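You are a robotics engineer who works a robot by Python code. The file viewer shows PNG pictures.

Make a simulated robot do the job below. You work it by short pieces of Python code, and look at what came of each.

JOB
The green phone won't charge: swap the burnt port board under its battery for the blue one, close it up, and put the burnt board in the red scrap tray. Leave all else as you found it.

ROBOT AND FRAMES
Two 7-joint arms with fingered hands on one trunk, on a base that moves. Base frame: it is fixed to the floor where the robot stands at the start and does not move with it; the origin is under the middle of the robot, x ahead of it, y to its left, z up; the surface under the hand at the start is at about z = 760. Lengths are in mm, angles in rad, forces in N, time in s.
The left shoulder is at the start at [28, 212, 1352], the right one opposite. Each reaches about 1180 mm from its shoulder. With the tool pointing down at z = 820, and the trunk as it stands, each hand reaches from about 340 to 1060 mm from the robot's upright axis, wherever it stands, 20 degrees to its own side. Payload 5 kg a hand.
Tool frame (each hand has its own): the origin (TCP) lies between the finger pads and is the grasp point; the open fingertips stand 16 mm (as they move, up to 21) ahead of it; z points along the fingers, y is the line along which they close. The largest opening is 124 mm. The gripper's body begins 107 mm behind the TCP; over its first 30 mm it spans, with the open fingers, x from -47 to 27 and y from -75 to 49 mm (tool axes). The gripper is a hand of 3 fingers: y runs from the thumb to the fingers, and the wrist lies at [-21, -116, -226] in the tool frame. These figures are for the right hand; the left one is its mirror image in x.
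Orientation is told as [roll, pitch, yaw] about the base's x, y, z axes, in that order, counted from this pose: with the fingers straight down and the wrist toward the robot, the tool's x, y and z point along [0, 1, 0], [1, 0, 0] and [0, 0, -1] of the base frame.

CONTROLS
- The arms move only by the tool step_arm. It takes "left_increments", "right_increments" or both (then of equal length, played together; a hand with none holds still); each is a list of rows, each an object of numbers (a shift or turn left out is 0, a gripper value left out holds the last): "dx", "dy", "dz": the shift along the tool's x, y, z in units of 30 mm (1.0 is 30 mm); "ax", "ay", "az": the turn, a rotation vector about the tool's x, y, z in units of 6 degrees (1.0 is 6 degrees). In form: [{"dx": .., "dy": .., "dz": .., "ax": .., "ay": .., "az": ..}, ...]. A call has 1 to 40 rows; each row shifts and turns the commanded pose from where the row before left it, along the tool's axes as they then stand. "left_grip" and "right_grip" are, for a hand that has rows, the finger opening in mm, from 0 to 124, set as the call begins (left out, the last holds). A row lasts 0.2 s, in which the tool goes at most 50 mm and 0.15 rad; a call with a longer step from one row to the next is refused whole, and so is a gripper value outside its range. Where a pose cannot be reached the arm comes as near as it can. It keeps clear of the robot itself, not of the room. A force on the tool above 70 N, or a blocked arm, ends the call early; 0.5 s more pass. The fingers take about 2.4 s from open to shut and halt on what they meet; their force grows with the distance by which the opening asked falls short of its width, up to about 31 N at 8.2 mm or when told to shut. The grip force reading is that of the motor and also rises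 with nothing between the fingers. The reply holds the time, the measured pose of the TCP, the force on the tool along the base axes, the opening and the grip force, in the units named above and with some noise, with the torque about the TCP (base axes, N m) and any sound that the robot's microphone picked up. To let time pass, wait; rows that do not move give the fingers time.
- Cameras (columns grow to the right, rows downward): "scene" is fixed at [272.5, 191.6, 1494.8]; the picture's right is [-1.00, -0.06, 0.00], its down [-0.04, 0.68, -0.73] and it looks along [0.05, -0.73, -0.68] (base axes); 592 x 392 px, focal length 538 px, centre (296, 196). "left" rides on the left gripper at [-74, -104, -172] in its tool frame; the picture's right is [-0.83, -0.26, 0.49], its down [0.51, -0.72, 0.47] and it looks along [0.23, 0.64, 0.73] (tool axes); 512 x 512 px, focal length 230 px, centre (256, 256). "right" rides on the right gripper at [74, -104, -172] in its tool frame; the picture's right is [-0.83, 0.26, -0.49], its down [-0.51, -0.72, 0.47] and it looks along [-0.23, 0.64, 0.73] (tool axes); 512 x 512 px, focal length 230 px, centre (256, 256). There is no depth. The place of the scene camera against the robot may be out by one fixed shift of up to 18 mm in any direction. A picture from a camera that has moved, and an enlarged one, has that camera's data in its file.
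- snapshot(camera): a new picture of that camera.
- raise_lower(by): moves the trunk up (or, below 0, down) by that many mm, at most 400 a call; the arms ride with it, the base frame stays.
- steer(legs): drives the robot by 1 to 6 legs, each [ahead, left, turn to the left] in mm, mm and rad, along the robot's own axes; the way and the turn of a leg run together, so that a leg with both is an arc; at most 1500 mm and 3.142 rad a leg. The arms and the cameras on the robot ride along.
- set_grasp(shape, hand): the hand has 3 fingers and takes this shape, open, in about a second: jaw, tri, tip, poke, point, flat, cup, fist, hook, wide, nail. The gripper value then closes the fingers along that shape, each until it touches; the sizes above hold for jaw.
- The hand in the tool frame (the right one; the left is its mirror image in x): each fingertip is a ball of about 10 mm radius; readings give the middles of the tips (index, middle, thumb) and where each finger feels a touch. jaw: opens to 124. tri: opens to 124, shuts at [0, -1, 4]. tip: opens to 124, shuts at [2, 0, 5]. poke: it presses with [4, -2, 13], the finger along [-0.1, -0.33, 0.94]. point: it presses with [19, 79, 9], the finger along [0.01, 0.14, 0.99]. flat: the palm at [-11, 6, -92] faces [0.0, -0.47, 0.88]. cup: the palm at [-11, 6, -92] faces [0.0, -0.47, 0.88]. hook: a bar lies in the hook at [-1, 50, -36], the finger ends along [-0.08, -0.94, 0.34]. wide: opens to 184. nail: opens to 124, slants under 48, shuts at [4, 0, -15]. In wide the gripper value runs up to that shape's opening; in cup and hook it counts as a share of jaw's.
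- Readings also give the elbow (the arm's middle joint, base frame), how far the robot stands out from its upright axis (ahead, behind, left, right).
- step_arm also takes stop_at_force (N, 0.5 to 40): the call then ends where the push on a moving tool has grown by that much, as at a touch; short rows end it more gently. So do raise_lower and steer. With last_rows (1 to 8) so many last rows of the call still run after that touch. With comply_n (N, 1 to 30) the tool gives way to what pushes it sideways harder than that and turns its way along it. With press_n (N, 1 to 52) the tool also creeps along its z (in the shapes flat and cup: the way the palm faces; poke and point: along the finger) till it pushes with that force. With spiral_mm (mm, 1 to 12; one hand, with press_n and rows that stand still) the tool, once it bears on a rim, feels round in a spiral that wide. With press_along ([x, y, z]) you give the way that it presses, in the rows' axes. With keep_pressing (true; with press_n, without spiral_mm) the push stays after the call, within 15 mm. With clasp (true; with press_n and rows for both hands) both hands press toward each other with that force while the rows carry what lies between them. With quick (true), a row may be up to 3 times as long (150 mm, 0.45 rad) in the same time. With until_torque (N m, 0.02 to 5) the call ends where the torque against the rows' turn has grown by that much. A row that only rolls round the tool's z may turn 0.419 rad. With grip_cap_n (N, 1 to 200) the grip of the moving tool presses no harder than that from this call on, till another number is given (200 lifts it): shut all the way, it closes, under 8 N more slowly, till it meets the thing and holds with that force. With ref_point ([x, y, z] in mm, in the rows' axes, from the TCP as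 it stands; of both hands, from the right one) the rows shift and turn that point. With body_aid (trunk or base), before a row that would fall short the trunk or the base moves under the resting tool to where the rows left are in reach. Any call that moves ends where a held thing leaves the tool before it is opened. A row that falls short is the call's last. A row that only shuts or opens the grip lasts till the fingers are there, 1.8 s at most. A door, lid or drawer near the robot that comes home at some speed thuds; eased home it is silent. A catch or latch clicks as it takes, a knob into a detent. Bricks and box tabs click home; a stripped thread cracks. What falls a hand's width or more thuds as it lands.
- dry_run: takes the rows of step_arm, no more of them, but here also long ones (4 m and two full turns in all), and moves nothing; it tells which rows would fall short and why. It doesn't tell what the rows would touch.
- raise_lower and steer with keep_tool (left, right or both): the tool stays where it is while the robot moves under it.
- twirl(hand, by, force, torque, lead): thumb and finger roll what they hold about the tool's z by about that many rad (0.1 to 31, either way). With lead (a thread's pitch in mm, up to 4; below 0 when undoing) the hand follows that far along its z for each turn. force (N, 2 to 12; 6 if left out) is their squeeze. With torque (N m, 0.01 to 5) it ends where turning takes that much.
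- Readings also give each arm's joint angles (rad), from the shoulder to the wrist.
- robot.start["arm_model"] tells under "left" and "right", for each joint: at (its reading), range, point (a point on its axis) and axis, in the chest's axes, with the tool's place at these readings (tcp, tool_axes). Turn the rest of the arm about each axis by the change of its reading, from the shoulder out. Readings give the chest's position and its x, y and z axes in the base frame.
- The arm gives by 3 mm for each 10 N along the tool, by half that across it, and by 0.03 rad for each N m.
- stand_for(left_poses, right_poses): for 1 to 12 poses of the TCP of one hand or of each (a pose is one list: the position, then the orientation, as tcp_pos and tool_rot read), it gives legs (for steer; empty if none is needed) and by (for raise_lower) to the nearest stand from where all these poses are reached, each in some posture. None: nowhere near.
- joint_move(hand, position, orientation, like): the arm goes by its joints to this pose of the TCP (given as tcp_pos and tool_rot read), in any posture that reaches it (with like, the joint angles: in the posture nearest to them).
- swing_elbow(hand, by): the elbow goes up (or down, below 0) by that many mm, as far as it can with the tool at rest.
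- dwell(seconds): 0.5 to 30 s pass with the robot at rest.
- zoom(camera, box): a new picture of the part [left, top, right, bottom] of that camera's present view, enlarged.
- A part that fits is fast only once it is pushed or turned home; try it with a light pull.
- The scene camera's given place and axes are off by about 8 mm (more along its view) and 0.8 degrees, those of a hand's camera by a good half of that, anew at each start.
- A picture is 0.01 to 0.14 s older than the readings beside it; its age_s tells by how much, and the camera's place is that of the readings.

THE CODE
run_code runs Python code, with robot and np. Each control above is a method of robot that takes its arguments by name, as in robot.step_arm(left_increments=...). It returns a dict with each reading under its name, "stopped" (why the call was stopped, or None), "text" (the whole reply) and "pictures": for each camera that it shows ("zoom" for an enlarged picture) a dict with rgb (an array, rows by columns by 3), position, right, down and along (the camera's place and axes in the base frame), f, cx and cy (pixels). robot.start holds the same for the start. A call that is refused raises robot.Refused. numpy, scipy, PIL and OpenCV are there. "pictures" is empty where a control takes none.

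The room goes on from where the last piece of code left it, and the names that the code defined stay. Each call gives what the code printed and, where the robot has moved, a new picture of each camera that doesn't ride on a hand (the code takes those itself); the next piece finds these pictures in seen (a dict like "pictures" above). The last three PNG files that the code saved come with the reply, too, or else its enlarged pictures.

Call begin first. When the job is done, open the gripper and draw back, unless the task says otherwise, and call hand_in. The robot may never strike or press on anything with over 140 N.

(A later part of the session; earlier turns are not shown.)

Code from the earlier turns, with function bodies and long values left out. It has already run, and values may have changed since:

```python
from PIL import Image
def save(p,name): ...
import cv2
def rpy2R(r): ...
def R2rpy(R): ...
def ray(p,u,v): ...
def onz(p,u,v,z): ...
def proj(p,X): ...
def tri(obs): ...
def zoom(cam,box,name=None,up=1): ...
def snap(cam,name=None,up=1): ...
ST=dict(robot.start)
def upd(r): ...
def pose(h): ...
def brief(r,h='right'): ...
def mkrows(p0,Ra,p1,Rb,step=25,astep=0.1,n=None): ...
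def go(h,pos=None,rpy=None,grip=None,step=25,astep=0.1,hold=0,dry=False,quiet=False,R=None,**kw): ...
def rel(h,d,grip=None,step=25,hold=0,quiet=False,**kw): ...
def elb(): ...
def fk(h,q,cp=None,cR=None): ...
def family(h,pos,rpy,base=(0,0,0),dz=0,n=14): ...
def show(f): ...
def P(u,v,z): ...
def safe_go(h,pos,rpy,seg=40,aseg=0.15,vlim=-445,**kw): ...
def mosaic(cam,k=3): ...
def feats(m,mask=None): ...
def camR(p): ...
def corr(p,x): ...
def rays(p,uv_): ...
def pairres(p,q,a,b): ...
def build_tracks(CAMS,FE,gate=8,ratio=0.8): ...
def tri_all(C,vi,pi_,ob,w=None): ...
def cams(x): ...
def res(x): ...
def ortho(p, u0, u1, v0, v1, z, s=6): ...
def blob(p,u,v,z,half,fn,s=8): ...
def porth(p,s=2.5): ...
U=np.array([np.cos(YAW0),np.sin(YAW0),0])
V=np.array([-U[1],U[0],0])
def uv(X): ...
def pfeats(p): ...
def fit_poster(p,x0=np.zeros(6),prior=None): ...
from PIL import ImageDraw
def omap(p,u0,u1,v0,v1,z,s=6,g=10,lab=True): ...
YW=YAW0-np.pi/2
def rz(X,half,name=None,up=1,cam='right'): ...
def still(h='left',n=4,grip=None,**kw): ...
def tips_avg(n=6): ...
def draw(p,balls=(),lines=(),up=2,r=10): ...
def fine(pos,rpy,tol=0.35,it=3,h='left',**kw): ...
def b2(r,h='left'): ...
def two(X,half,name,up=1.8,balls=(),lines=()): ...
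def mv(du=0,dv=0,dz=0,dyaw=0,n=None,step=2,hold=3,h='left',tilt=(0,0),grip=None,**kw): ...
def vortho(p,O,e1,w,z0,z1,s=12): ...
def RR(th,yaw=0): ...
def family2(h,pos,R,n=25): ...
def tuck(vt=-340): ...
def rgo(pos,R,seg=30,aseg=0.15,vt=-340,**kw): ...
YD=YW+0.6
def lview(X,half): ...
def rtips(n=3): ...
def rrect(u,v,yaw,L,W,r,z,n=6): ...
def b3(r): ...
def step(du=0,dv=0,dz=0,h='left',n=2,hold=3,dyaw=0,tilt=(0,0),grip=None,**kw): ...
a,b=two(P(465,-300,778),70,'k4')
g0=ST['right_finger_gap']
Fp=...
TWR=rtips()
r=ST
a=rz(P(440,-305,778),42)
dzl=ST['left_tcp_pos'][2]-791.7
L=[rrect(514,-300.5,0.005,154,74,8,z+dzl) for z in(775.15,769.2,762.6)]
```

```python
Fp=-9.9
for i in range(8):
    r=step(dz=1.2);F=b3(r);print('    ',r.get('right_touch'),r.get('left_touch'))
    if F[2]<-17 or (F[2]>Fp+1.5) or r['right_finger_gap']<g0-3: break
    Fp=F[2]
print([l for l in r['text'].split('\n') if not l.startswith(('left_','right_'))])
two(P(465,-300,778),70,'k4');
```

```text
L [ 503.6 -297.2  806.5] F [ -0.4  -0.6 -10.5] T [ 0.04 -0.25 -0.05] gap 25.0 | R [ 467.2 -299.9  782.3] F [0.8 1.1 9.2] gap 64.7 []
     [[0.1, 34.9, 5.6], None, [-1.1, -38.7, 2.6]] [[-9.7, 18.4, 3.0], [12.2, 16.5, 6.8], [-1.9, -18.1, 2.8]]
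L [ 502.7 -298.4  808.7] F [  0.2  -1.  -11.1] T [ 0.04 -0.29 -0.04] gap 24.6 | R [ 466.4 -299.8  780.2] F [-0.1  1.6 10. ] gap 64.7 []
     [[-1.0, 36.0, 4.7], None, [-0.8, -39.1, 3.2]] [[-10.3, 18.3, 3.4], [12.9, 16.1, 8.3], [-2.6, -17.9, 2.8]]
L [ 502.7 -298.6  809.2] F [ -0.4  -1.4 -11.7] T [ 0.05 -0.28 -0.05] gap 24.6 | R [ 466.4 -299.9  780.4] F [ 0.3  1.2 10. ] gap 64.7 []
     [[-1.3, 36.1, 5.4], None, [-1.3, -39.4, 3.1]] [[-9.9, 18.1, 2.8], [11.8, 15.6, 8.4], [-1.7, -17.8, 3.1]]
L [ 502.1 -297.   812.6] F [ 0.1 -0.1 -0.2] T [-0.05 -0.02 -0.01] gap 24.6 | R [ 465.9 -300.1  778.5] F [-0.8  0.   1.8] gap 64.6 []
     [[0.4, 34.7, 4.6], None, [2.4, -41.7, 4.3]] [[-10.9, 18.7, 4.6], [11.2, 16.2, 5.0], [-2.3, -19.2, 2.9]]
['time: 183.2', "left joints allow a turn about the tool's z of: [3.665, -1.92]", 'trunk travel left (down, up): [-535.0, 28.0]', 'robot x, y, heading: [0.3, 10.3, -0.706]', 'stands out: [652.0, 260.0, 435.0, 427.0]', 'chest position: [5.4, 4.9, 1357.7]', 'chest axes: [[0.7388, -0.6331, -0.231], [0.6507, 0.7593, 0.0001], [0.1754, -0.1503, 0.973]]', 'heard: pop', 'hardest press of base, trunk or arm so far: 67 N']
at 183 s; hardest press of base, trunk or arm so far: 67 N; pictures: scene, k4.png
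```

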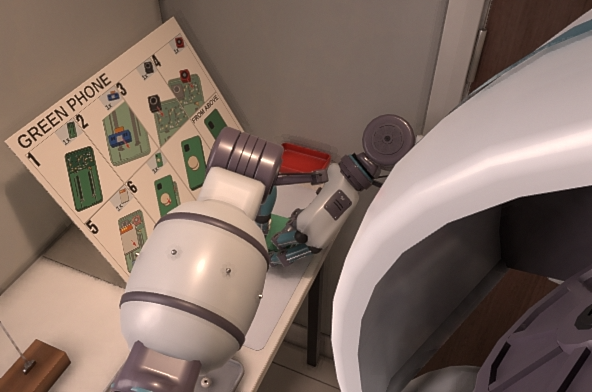

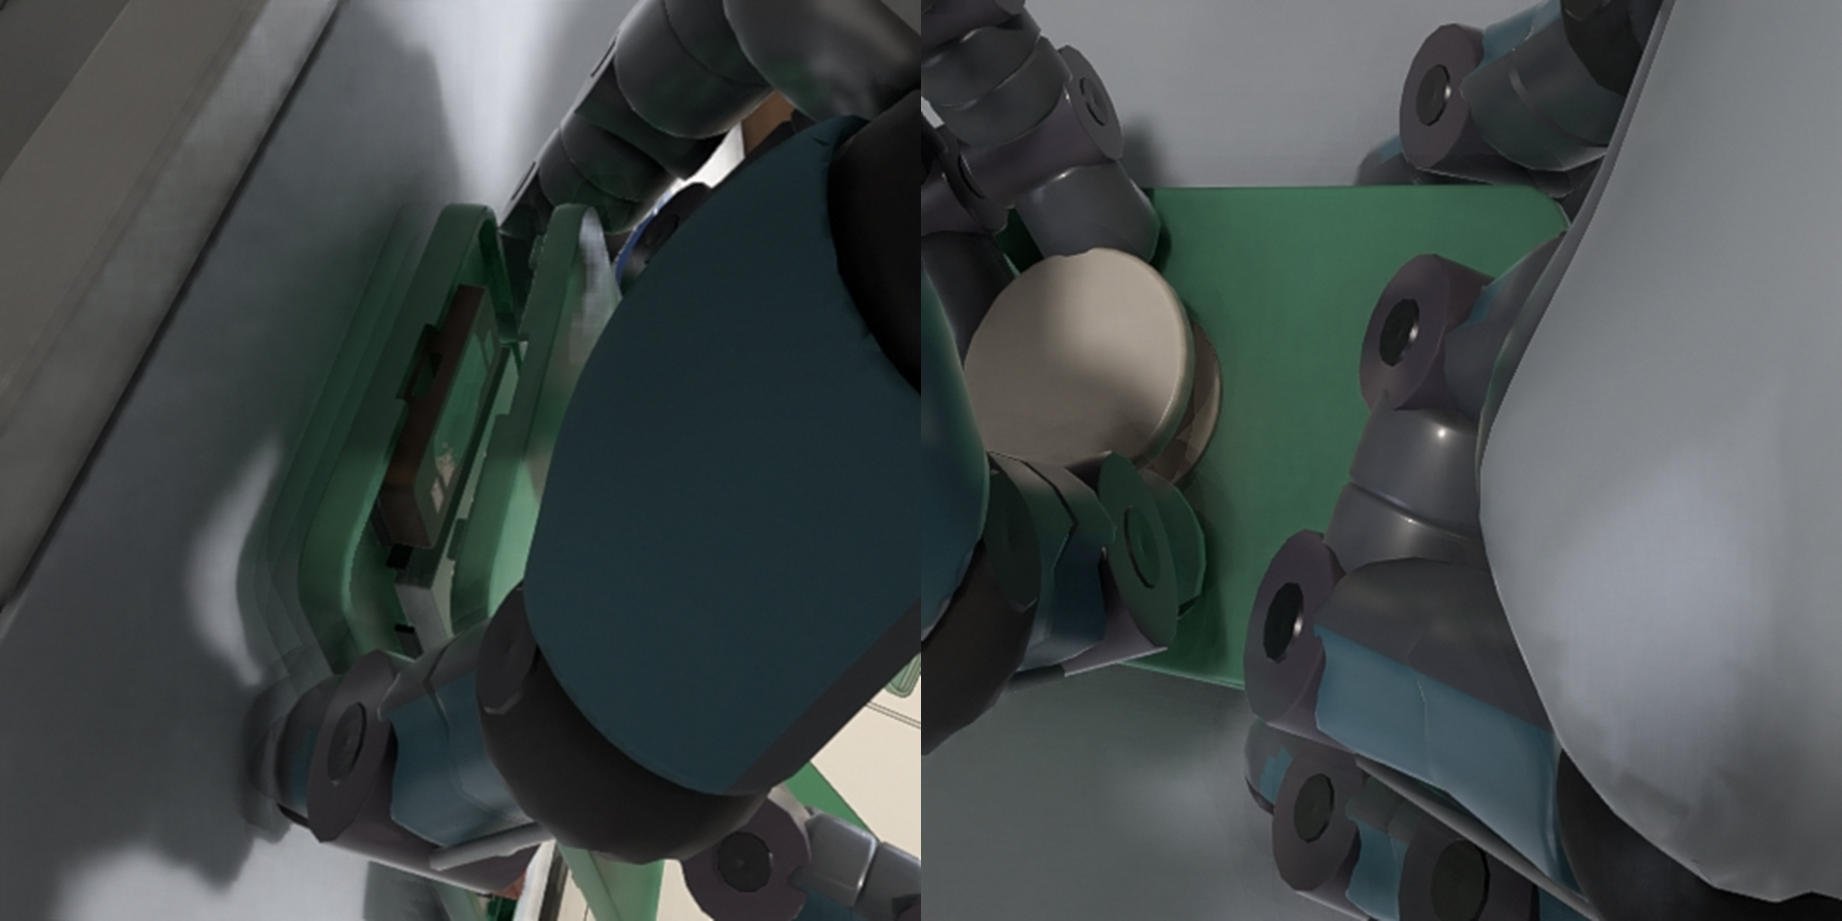

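```python
def b3(r):
    FL=np.array(r.get('left_mean force',r['left_ft_force']));FR=np.array(r.get('right_mean force',r['right_ft_force']));TL=np.array(r['left_ft_torque'])
    extra=[l[:110] for l in r['text'].split('\n') if not l.startswith(('left_','right_','time','left joints','right joints','trunk travel','robot x','stands','chest','hardest press of base, trunk or arm so far: 67'))]
    print('L',uv(np.array(r['left_tcp_pos'])),'F',uv(FL),'T',np.round([TL@U,TL@V,TL[2]],2),'gap',r['left_finger_gap'],'| R',uv(np.array(r['right_tcp_pos'])),'F',uv(FR),'gap',r['right_finger_gap'],extra)
    return FL
r=step(dz=3,n=3,stop_at_force=2);b3(r)
r=upd(robot.dwell(seconds=1));b3(r);print(r.get('right_touch'))
r=step(dz=-8,h='right',n=12,stop_at_force=3);b3(r)
r=upd(robot.dwell(seconds=1));b3(r);print(r.get('right_touch'));rtips()
two(P(465,-300,778),70,'k4');
```

```text
L [ 502.1 -296.5  816.3] F [-0.   0.2  0.1] T [0.02 0.02 0.  ] gap 24.7 | R [ 467.1 -299.6  778. ] F [-0.3 -0.1 -1.4] gap 64.7 []
L [ 502.1 -296.5  816.3] F [ 0.1 -0.  -0.3] T [-0.01  0.02 -0.01] gap 24.7 | R [ 467.1 -299.6  778. ] F [-0.  -0.1 -1. ] gap 64.9 []
[[0.9, 33.4, 5.0], None, [-0.2, -39.9, 3.2]]
L [ 502.  -296.4  816.2] F [-0.   0.6 -1. ] T [-0.02 -0.02  0.02] gap 24.7 | R [ 464.7 -299.2  777.2] F [ 1.3 -0.2  1.6] gap 65.4 ['stopped in row 7 (right hand): the force on the tool changed by as much as was asked; the commanded pose now l']
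L [ 502.  -296.5  816.4] F [-0.3  0.1 -0.3] T [ 0.    0.02 -0.04] gap 24.7 | R [ 464.8 -299.2  777.1] F [ 0.2 -0.2  1.4] gap 64.9 []
[[-1.3, 33.9, 4.9], None, [-0.4, -41.0, 5.2]]
right tips [array([ 467.7, -259.2,  774. ]), array([ 422.9, -302.5,  836.2]), array([ 468.9, -346.5,  774.3])]
at 190 s; hardest press of base, trunk or arm so far: 67 N; pictures: scene, k4.png
```

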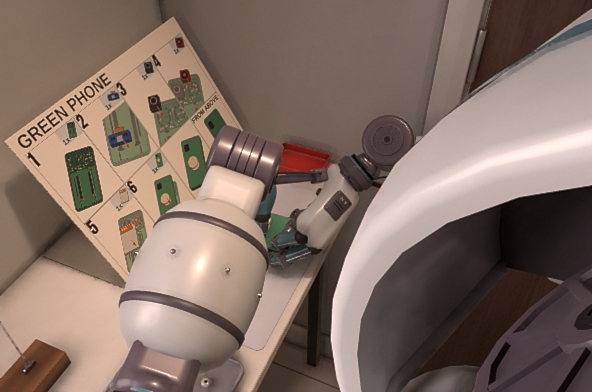

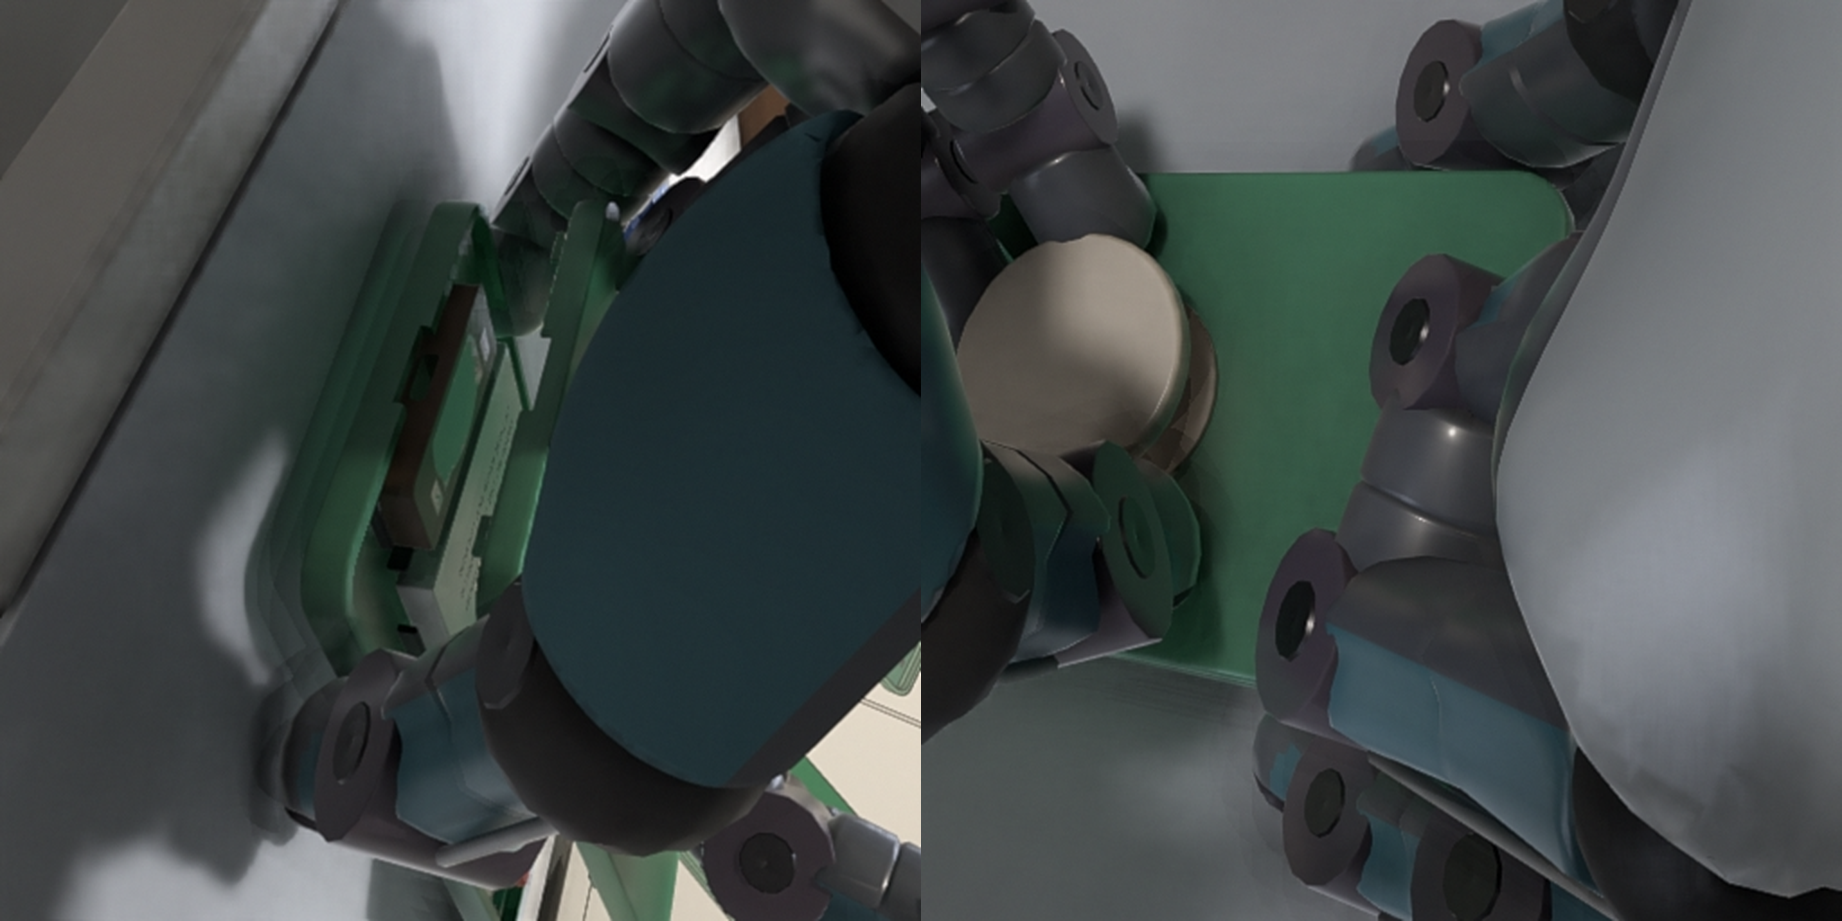

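```python
r=step(du=35,n=8,stop_at_force=3);b3(r)
r=step(du=5,dz=30,n=8,stop_at_force=3);b3(r)
for cap in(8,4,2,1):
    r=still('right',n=6,grip=0,grip_cap_n=cap);b3(r);print(r['right_grasp_force'],r.get('right_touch'))
two(P(475,-300,775),75,'k4');
```

```text
L [ 536.7 -296.9  816.9] F [ 0.2 -0.3 -0.1] T [-0.02 -0.01  0.  ] gap 24.7 | R [ 464.8 -299.2  777.2] F [0.2 0.1 1. ] gap 65.3 []
L [ 541.9 -297.9  845.2] F [-0.  -0.1 -0.2] T [0.01 0.01 0.01] gap 24.7 | R [ 464.8 -299.3  777.2] F [0.3 0.1 1.2] gap 65.3 []
L [ 542.  -297.9  845.2] F [-0.1 -0.3 -0.1] T [ 0.02 -0.02  0.02] gap 25.1 | R [ 464.8 -299.1  777. ] F [0.3 0.2 0.6] gap 66.4 []
8.0 [[-0.1, 34.0, 4.6], None, [-0.5, -42.0, 5.3]]
L [ 541.9 -297.9  845.2] F [-0.1 -0.  -0.2] T [ 0.01 -0.03 -0.01] gap 24.5 | R [ 464.8 -299.2  777.1] F [0.1 0.6 0.4] gap 67.7 []
3.4 [[-0.5, 34.8, 4.7], None, [1.0, -43.2, 6.7]]
L [ 542.  -297.9  845.2] F [-0.2 -0.1 -0.2] T [ 0.01 -0.02  0.02] gap 24.5 | R [ 464.7 -299.2  777.1] F [0.1 0.5 0.7] gap 68.6 []
1.6 [[0.2, 35.6, 4.7], None, [1.6, -43.9, 7.0]]
L [ 542.  -297.9  845.2] F [-0.2  0.  -0.3] T [ 0.02  0.01 -0.01] gap 24.5 | R [ 464.8 -299.1  777.1] F [0.1 0.4 0.4] gap 69.1 []
0.6 [[-0.8, 34.9, 5.0], None, [2.5, -44.6, 7.9]]
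at 200 s; hardest press of base, trunk or arm so far: 67 N; pictures: scene, k4.png
```

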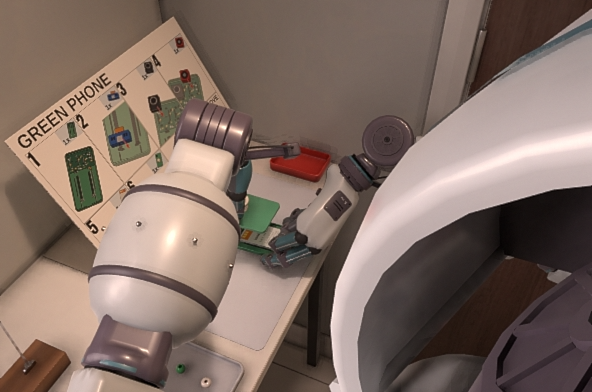

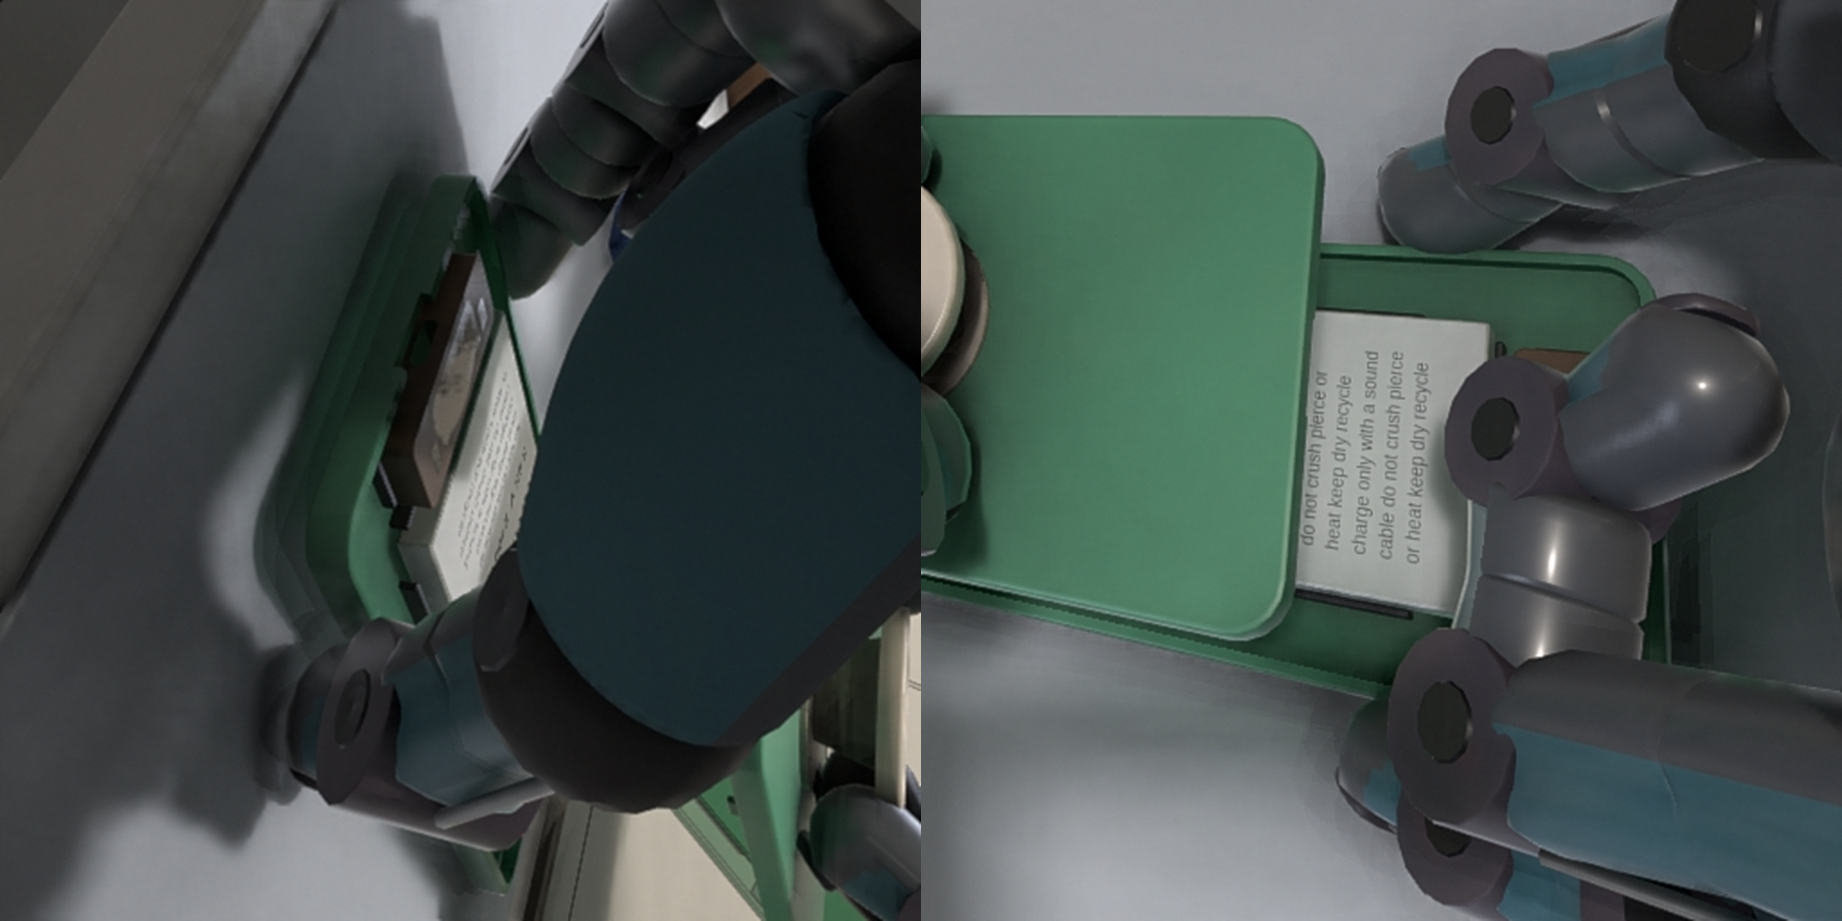

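```python
r=still('right',n=6,grip=73,grip_cap_n=1);b3(r);print(r.get('right_touch'))
r=still('right',n=6,grip=77);b3(r);print(r.get('right_touch'))
r=step(dz=2,h='right',grip=92,n=3,hold=5);b3(r);print(r.get('right_touch'))
r=step(du=-30,dz=30,h='right',n=8,stop_at_force=3);b3(r)
r=rgo(P(380,-300,840),RR(0.8),seg=30)
two(P(490,-300,770),80,'k4');
```

```text
L [ 542.  -298.   845.1] F [-0.1  0.1 -0.2] T [-0.04  0.05 -0.01] gap 24.5 | R [ 464.8 -299.3  777. ] F [-0.3  0.   0.1] gap 73.7 []
None
L [ 542.  -298.   845.1] F [ 0.2  0.1 -0.1] T [0.   0.02 0.04] gap 24.5 | R [ 464.8 -299.3  776.9] F [-0.2 -0.1  0.1] gap 76.5 []
None
L [ 542.1 -298.   845.1] F [-0.1 -0.1 -0.2] T [-0.01 -0.    0.02] gap 24.8 | R [ 465.5 -299.6  777. ] F [ 0.3 -0.  -0.2] gap 91.5 []
None
L [ 542.  -297.9  845.1] F [ 0.  -0.1 -0.3] T [-0.   -0.02 -0.01] gap 24.8 | R [ 435.6 -299.9  807.5] F [ 0.2 -0.1 -0.2] gap 91.5 []
1 3 [ 418.6 -301.5  818.8] relbow [-153.9 -325.8  900. ] None
2 3 [ 396.5 -299.   828.9] relbow [-172.9 -328.6  907.2] None
3 3 [ 379.4 -298.6  839.4] relbow [-187.5 -323.8  910.4] None
t 210.2 stop None | right pos [256.9, -408.8, 839.4] rot [-0.8, -0.005, 1.22] F [1.0, -0.4, -0.1] T [-0.02, 0.0, 0.02] gap 91.5 gf 0.0
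   > left_touch: [[-10.4, 20.0, 4.9], [11.7, 16.4, 4.9], [-1.3, -18.6, 2.4]]
   > right joints allow a turn about the tool's z of: [0.873, -3.491]
   > hardest press of base, trunk or arm so far: 67 N
at 210 s; hardest press of base, trunk or arm so far: 67 N; pictures: scene, k4.png
```

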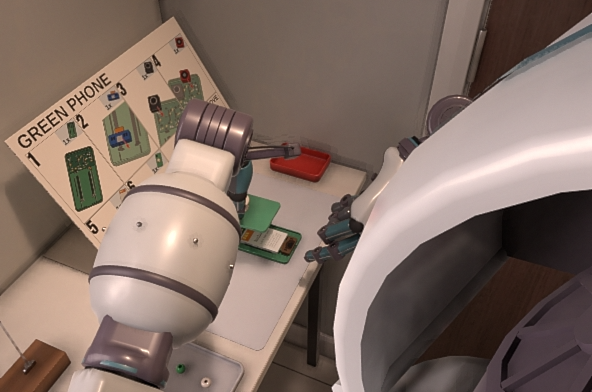

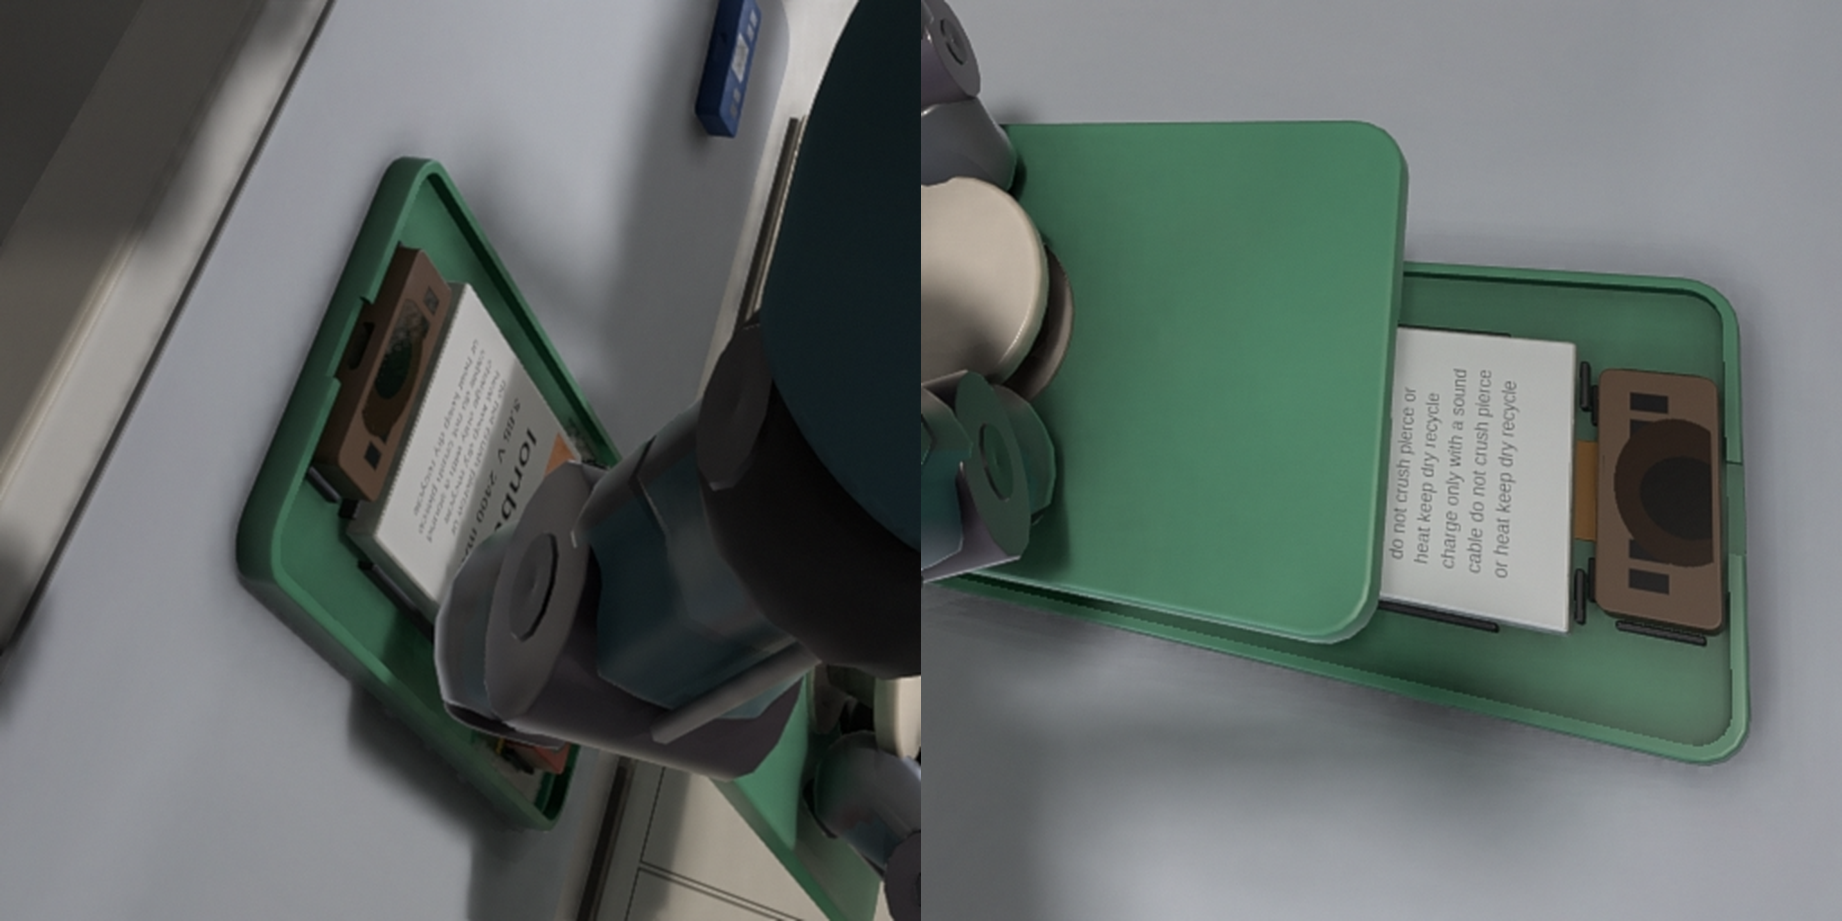

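```python
r=go('left',P(524,-408,830),[0,0,YD],step=10,quiet=True,stop_at_force=5);b3(r);elb()
r=go('left',P(524,-408,796),[0,0,YD],step=5,quiet=True,stop_at_force=3);b3(r)
r=step(dz=-14,n=20,stop_at_force=2);b3(r)
r=upd(robot.dwell(seconds=1));b3(r)
two(P(510,-400,770),80,'k4');
```

```text
L [ 522.5 -409.1  830.1] F [ 0.1 -0.1 -0.3] T [-0.01  0.01 -0.03] gap 24.8 | R [ 379.7 -298.7  839.6] F [-0.3 -0.   0.6] gap 91.5 []
left elbow [409.4  -9.6 978.6] u,v 389 129 q [0.862, 0.145, -1.011, 1.607, 0.337, -1.229, 0.466]
right elbow [-287.2 -239.4  910.3] u,v -190 -322 q [-0.03, 0.353, 0.03, 2.173, 1.173, -1.304, -2.007]
L [ 525.2 -406.   796. ] F [-0.4 -0.5 -0.1] T [-0.    0.01 -0.02] gap 24.8 | R [ 379.7 -298.7  839.6] F [-0.1 -1.   0. ] gap 91.5 []
L [ 524.5 -405.9  785.9] F [-0.2 -0.5  0.1] T [-0.02  0.03 -0.02] gap 25.2 | R [ 379.6 -298.6  839.4] F [ 0.5 -0.  -0.3] gap 91.5 ['stopped in row 19 (left hand): the force on the tool changed by as much as was asked; the commanded pose now l']
L [ 524.5 -405.9  786. ] F [-0.  -0.3  0.8] T [-0.04  0.06 -0.01] gap 25.2 | R [ 379.7 -298.6  839.6] F [-0.1 -0.   0. ] gap 91.5 []
at 223 s; hardest press of base, trunk or arm so far: 67 N; pictures: scene, k4.png
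```

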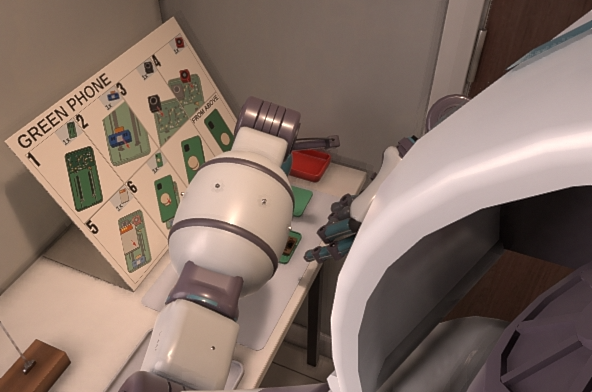

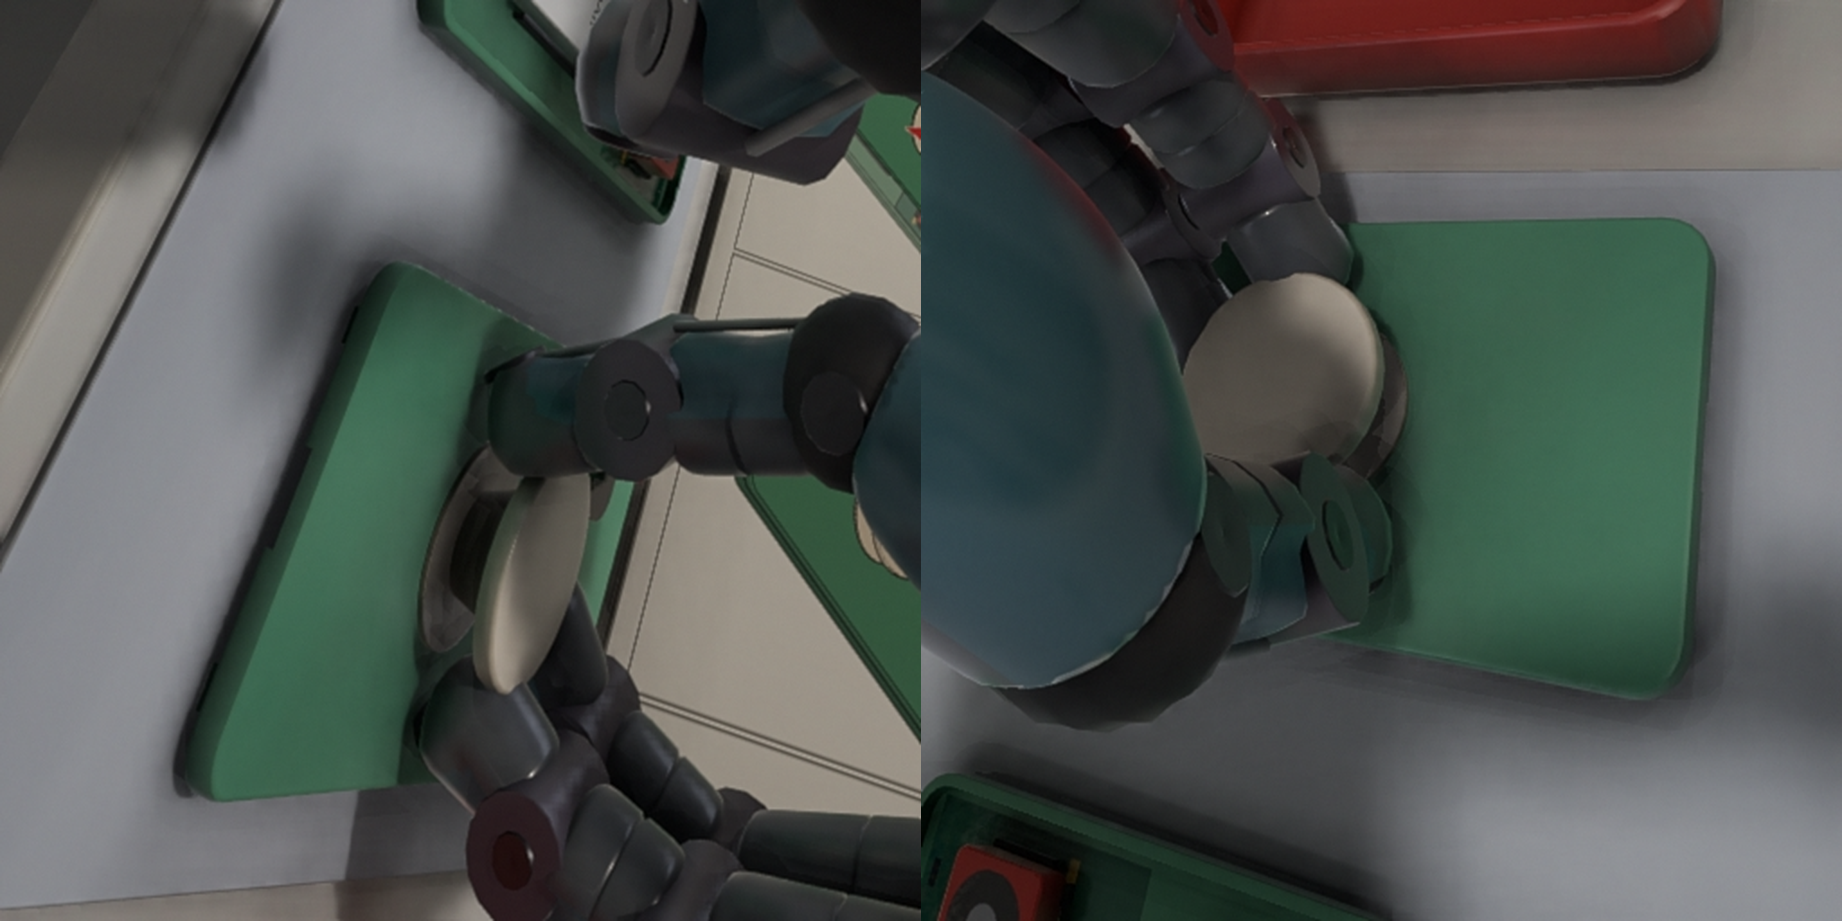

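```python
r=still(n=6,grip=50);b3(r)
r=step(dz=50,n=8);b3(r)
def lz(X,half,name=None): return rz(X,half,name,cam='left')
VIEWS=[]
for pos,rpy in((P(580,-345,850),[0,0,YD]),(P(545,-270,850),[0,0,YD+0.3]),(P(560,-330,840),[0,0,YW])):
    r=go('left',pos,rpy,quiet=True,grip=110,hold=2);b3(r);upd(robot.dwell(seconds=0.5))
    VIEWS.append([lz(P(465,-300,768),45),lz(P(520,-300,768),50),lz(P(565,-300,768),45)])
Image.fromarray(np.vstack([np.hstack([v['rgb'] for v in vs]) for vs in VIEWS]).astype('uint8')).save('v1.png')
```

```text
L [ 524.6 -405.9  785.9] F [-0.1  0.1  0.7] T [ 0.02 -0.02  0.04] gap 47.9 | R [ 379.7 -298.6  839.6] F [ 0.1 -0.  -0. ] gap 91.5 []
L [ 525.3 -405.7  835.1] F [-0.2 -0.1  0.2] T [-0.01  0.03  0.02] gap 47.8 | R [ 379.7 -298.6  839.5] F [-0.1 -0.3  0. ] gap 91.5 []
L [ 579.8 -344.7  850.2] F [0.  0.2 0.1] T [ 0.02 -0.03  0.  ] gap 108.6 | R [ 379.5 -299.   839.5] F [-0.  -0.  -0.2] gap 91.5 []
L [ 545.7 -271.4  849.8] F [0.1 0.3 0.1] T [-0.01 -0.01 -0.01] gap 108.6 | R [ 379.6 -298.5  839.6] F [-0.1 -0.   0. ] gap 91.5 []
L [ 559.2 -330.1  839.8] F [-0.2 -0.4  0.1] T [ 0.02 -0.02  0.  ] gap 108.6 | R [ 379.7 -298.6  839.6] F [-0.2  0.2  0.2] gap 91.5 []
at 235 s; hardest press of base, trunk or arm so far: 67 N; pictures: scene, v1.png
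```

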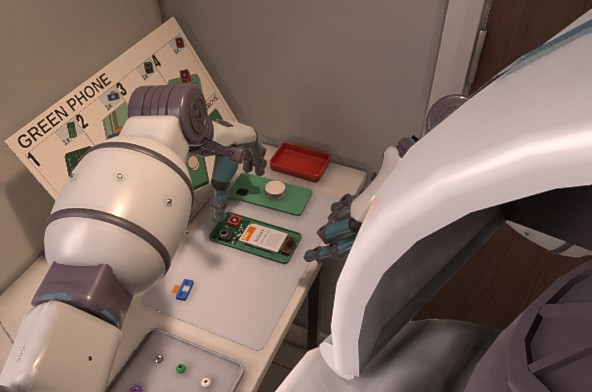

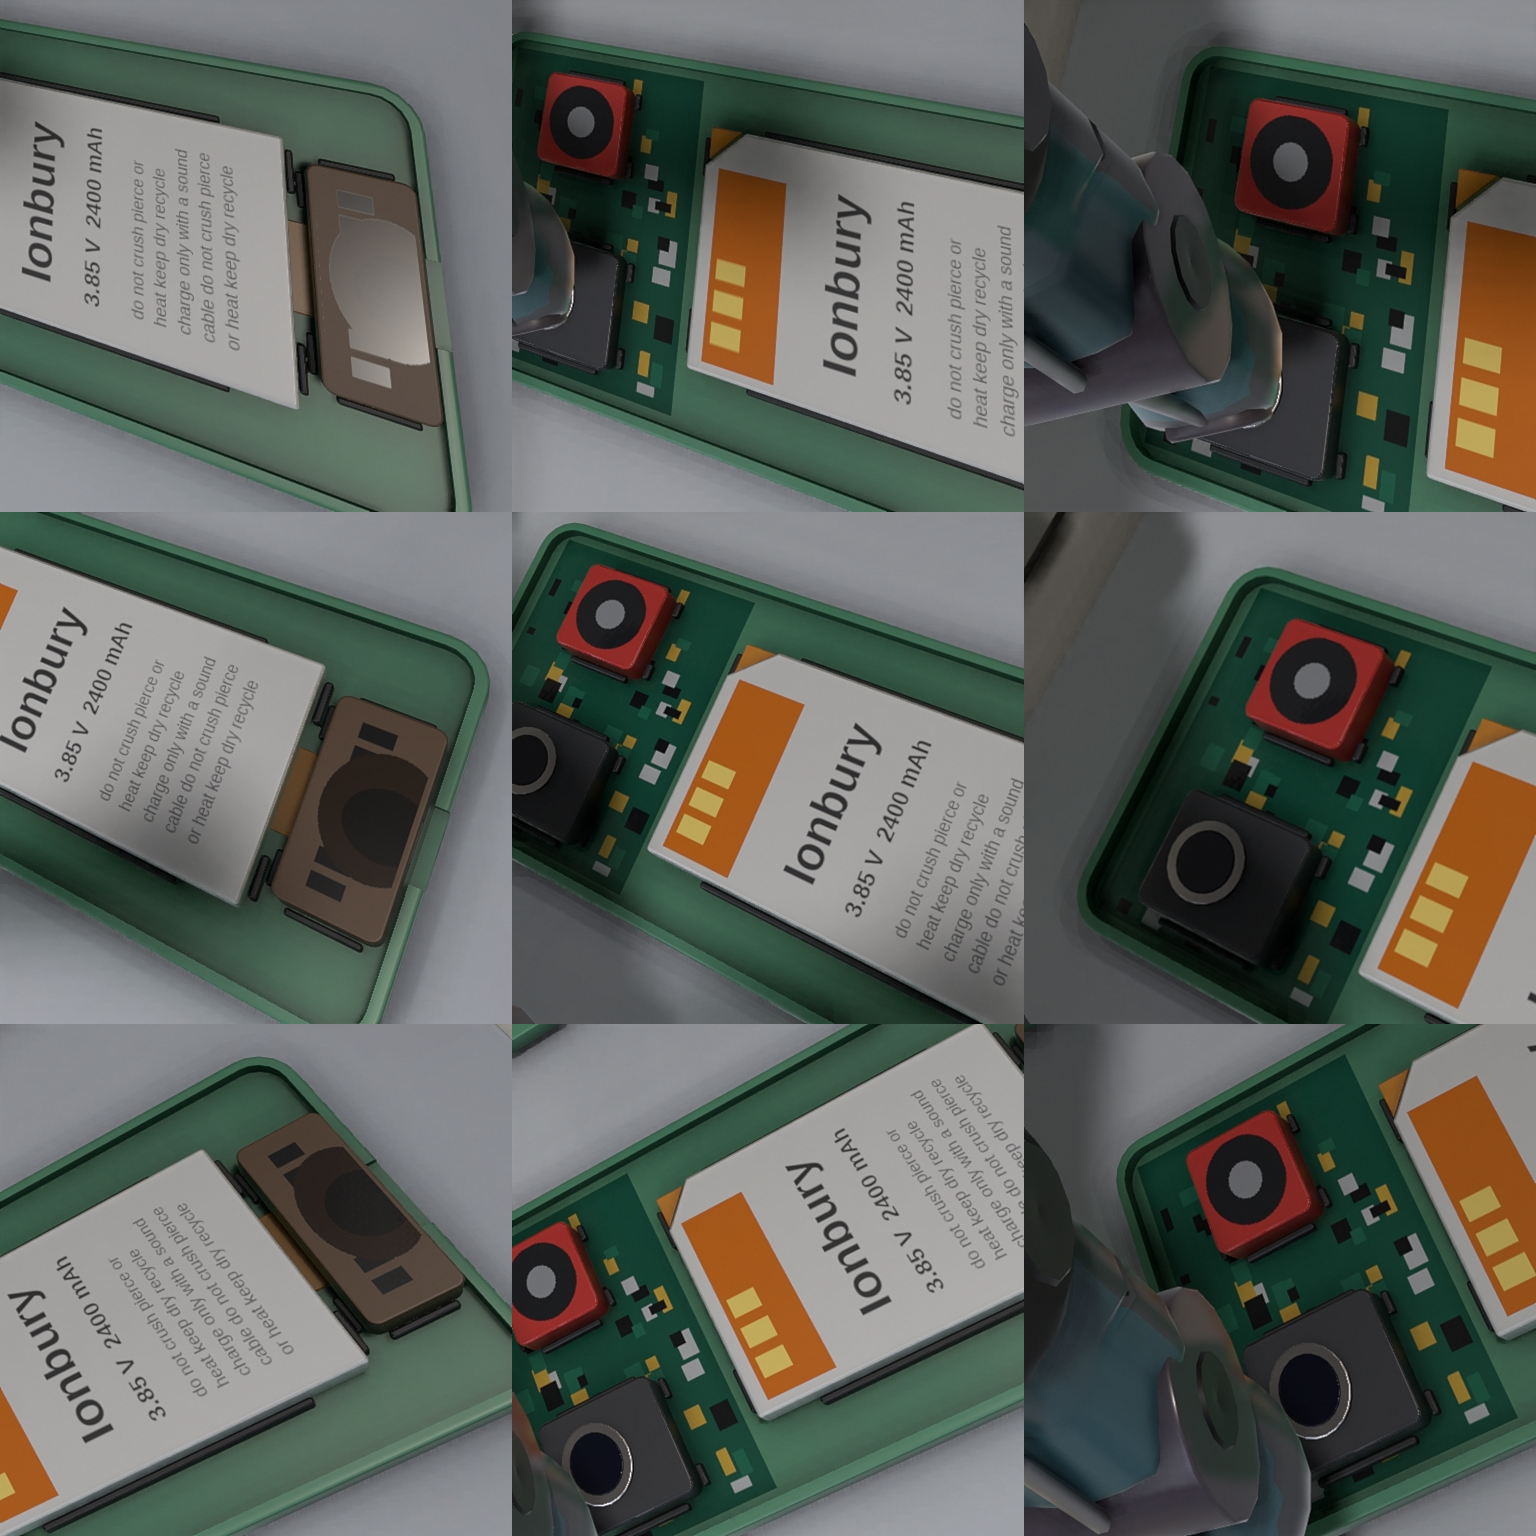

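```python
def multi_ortho(vs,u0,u1,v0,v1,z,s=8):
    out=None
    for p in vs[::-1]:
        im=ortho(p,u0,u1,v0,v1,z,s)
        ok=ortho(dict(p,rgb=np.full_like(np.asarray(p['rgb']),255)),u0,u1,v0,v1,z,s)[...,0]>=254
        if out is None: out=im
        else: out[ok]=im[ok]
    return out
def grid(im,u0,u1,v0,v1,s,g=10):
    im=Image.fromarray(im);d=ImageDraw.Draw(im,'RGBA')
    for u in np.arange(np.ceil(u0/g)*g,u1,g):
        y=(u1-u)*s;d.line([0,y,10,y],fill=(255,255,0,255));d.line([0,y,im.width,y],fill=(255,255,0,45));d.text((12,y-5),'%d'%u,fill=(255,255,0,255))
    for v in np.arange(np.ceil(v0/g)*g,v1,g):
        x=(v1-v)*s;d.line([x,0,x,10],fill=(255,255,0,255));d.line([x,0,x,im.height],fill=(255,255,0,45));d.text((x-10,12),'%d'%v,fill=(255,255,0,255))
    return np.array(im)
box=(430,596,-342,-256)
Image.fromarray(np.hstack([grid(multi_ortho(vs,*box,771.5,7),*box,7) for vs in VIEWS])).save('m1.png')
def shift(A,B,m=24):
    a=cv2.cvtColor(A,cv2.COLOR_RGB2GRAY).astype('float32');b=cv2.cvtColor(B,cv2.COLOR_RGB2GRAY).astype('float32')
    a=a-cv2.GaussianBlur(a,(0,0),12);b=b-cv2.GaussianBlur(b,(0,0),12)
    R=cv2.matchTemplate(b,a[m:-m,m:-m],cv2.TM_CCOEFF_NORMED);y,x=np.unravel_index(R.argmax(),R.shape)
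    y=np.clip(y,1,2*m-1);x=np.clip(x,1,2*m-1)
    dx=(R[y,x-1]-R[y,x+1])/(2*(R[y,x-1]-2*R[y,x]+R[y,x+1]));dy=(R[y-1,x]-R[y+1,x])/(2*(R[y-1,x]-2*R[y,x]+R[y+1,x]))
    return x+dx-m,y+dy-m,R.max()
def patch3d(u,v,z,hu,hv,views,s=10):
    b=(u-hu-4,u+hu+4,v-hv-4,v+hv+4);ims=[multi_ortho(vs,*b,z,s) for vs in views];obs=[];sc=[]
    for vs,im in zip(views,ims):
        dx,dy,c=shift(ims[0],im,40);X=P(u-dy/s,v-dx/s,z);obs.append((vs[0],*proj(vs[0],X)));sc.append(round(float(c),2))
    X,e=tri(obs);return uv(X),sc,e
for n,a in dict(battery=(490,-299,771.5,14,14),battery2=(530,-292,771.5,5,10),pcb=(549,-301,765,4,8),speaker=(566,-318,772,6,6),burnt=(448,-286,771.5,4,3)).items():
    print(n,patch3d(*a,VIEWS))
for vs in VIEWS: print(uv(vs[0]['position']))
```

```text
battery (array([ 489.2, -298.6,  777.9]), [1.0, 0.98, 0.95], [array([0.8, 2.7]), array([ 1.3, -5.2]), array([1.6, 3. ])])
battery2 (array([ 528.4, -291.8,  777.5]), [1.0, 0.93, 0.96], [array([0.1, 2. ]), array([ 1.2, -4.3]), array([1.6, 2.7])])
pcb (array([ 547.2, -300.6,  770.1]), [1.0, 0.97, 0.98], [array([0.1, 1.8]), array([ 1.1, -3.9]), array([1.4, 2.5])])
speaker (array([ 563.8, -317.3,  777.3]), [1.0, 0.97, 0.97], [array([-0. ,  1.5]), array([ 0.8, -3.7]), array([1.4, 2.3])])
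burnt (array([ 448.4, -286.6,  761.5]), [1.0, 0.32, 0.48], [array([ -8.1, -10.1]), array([-4.8,  5.9]), array([ 7.6, -4.6])])
[ 466.1 -301.3 1018. ]
[ 425.8 -263.2 1016.7]
[ 487.6 -230.1 1006.8]
at 235 s; hardest press of base, trunk or arm so far: 67 N; pictures: m1.png
```

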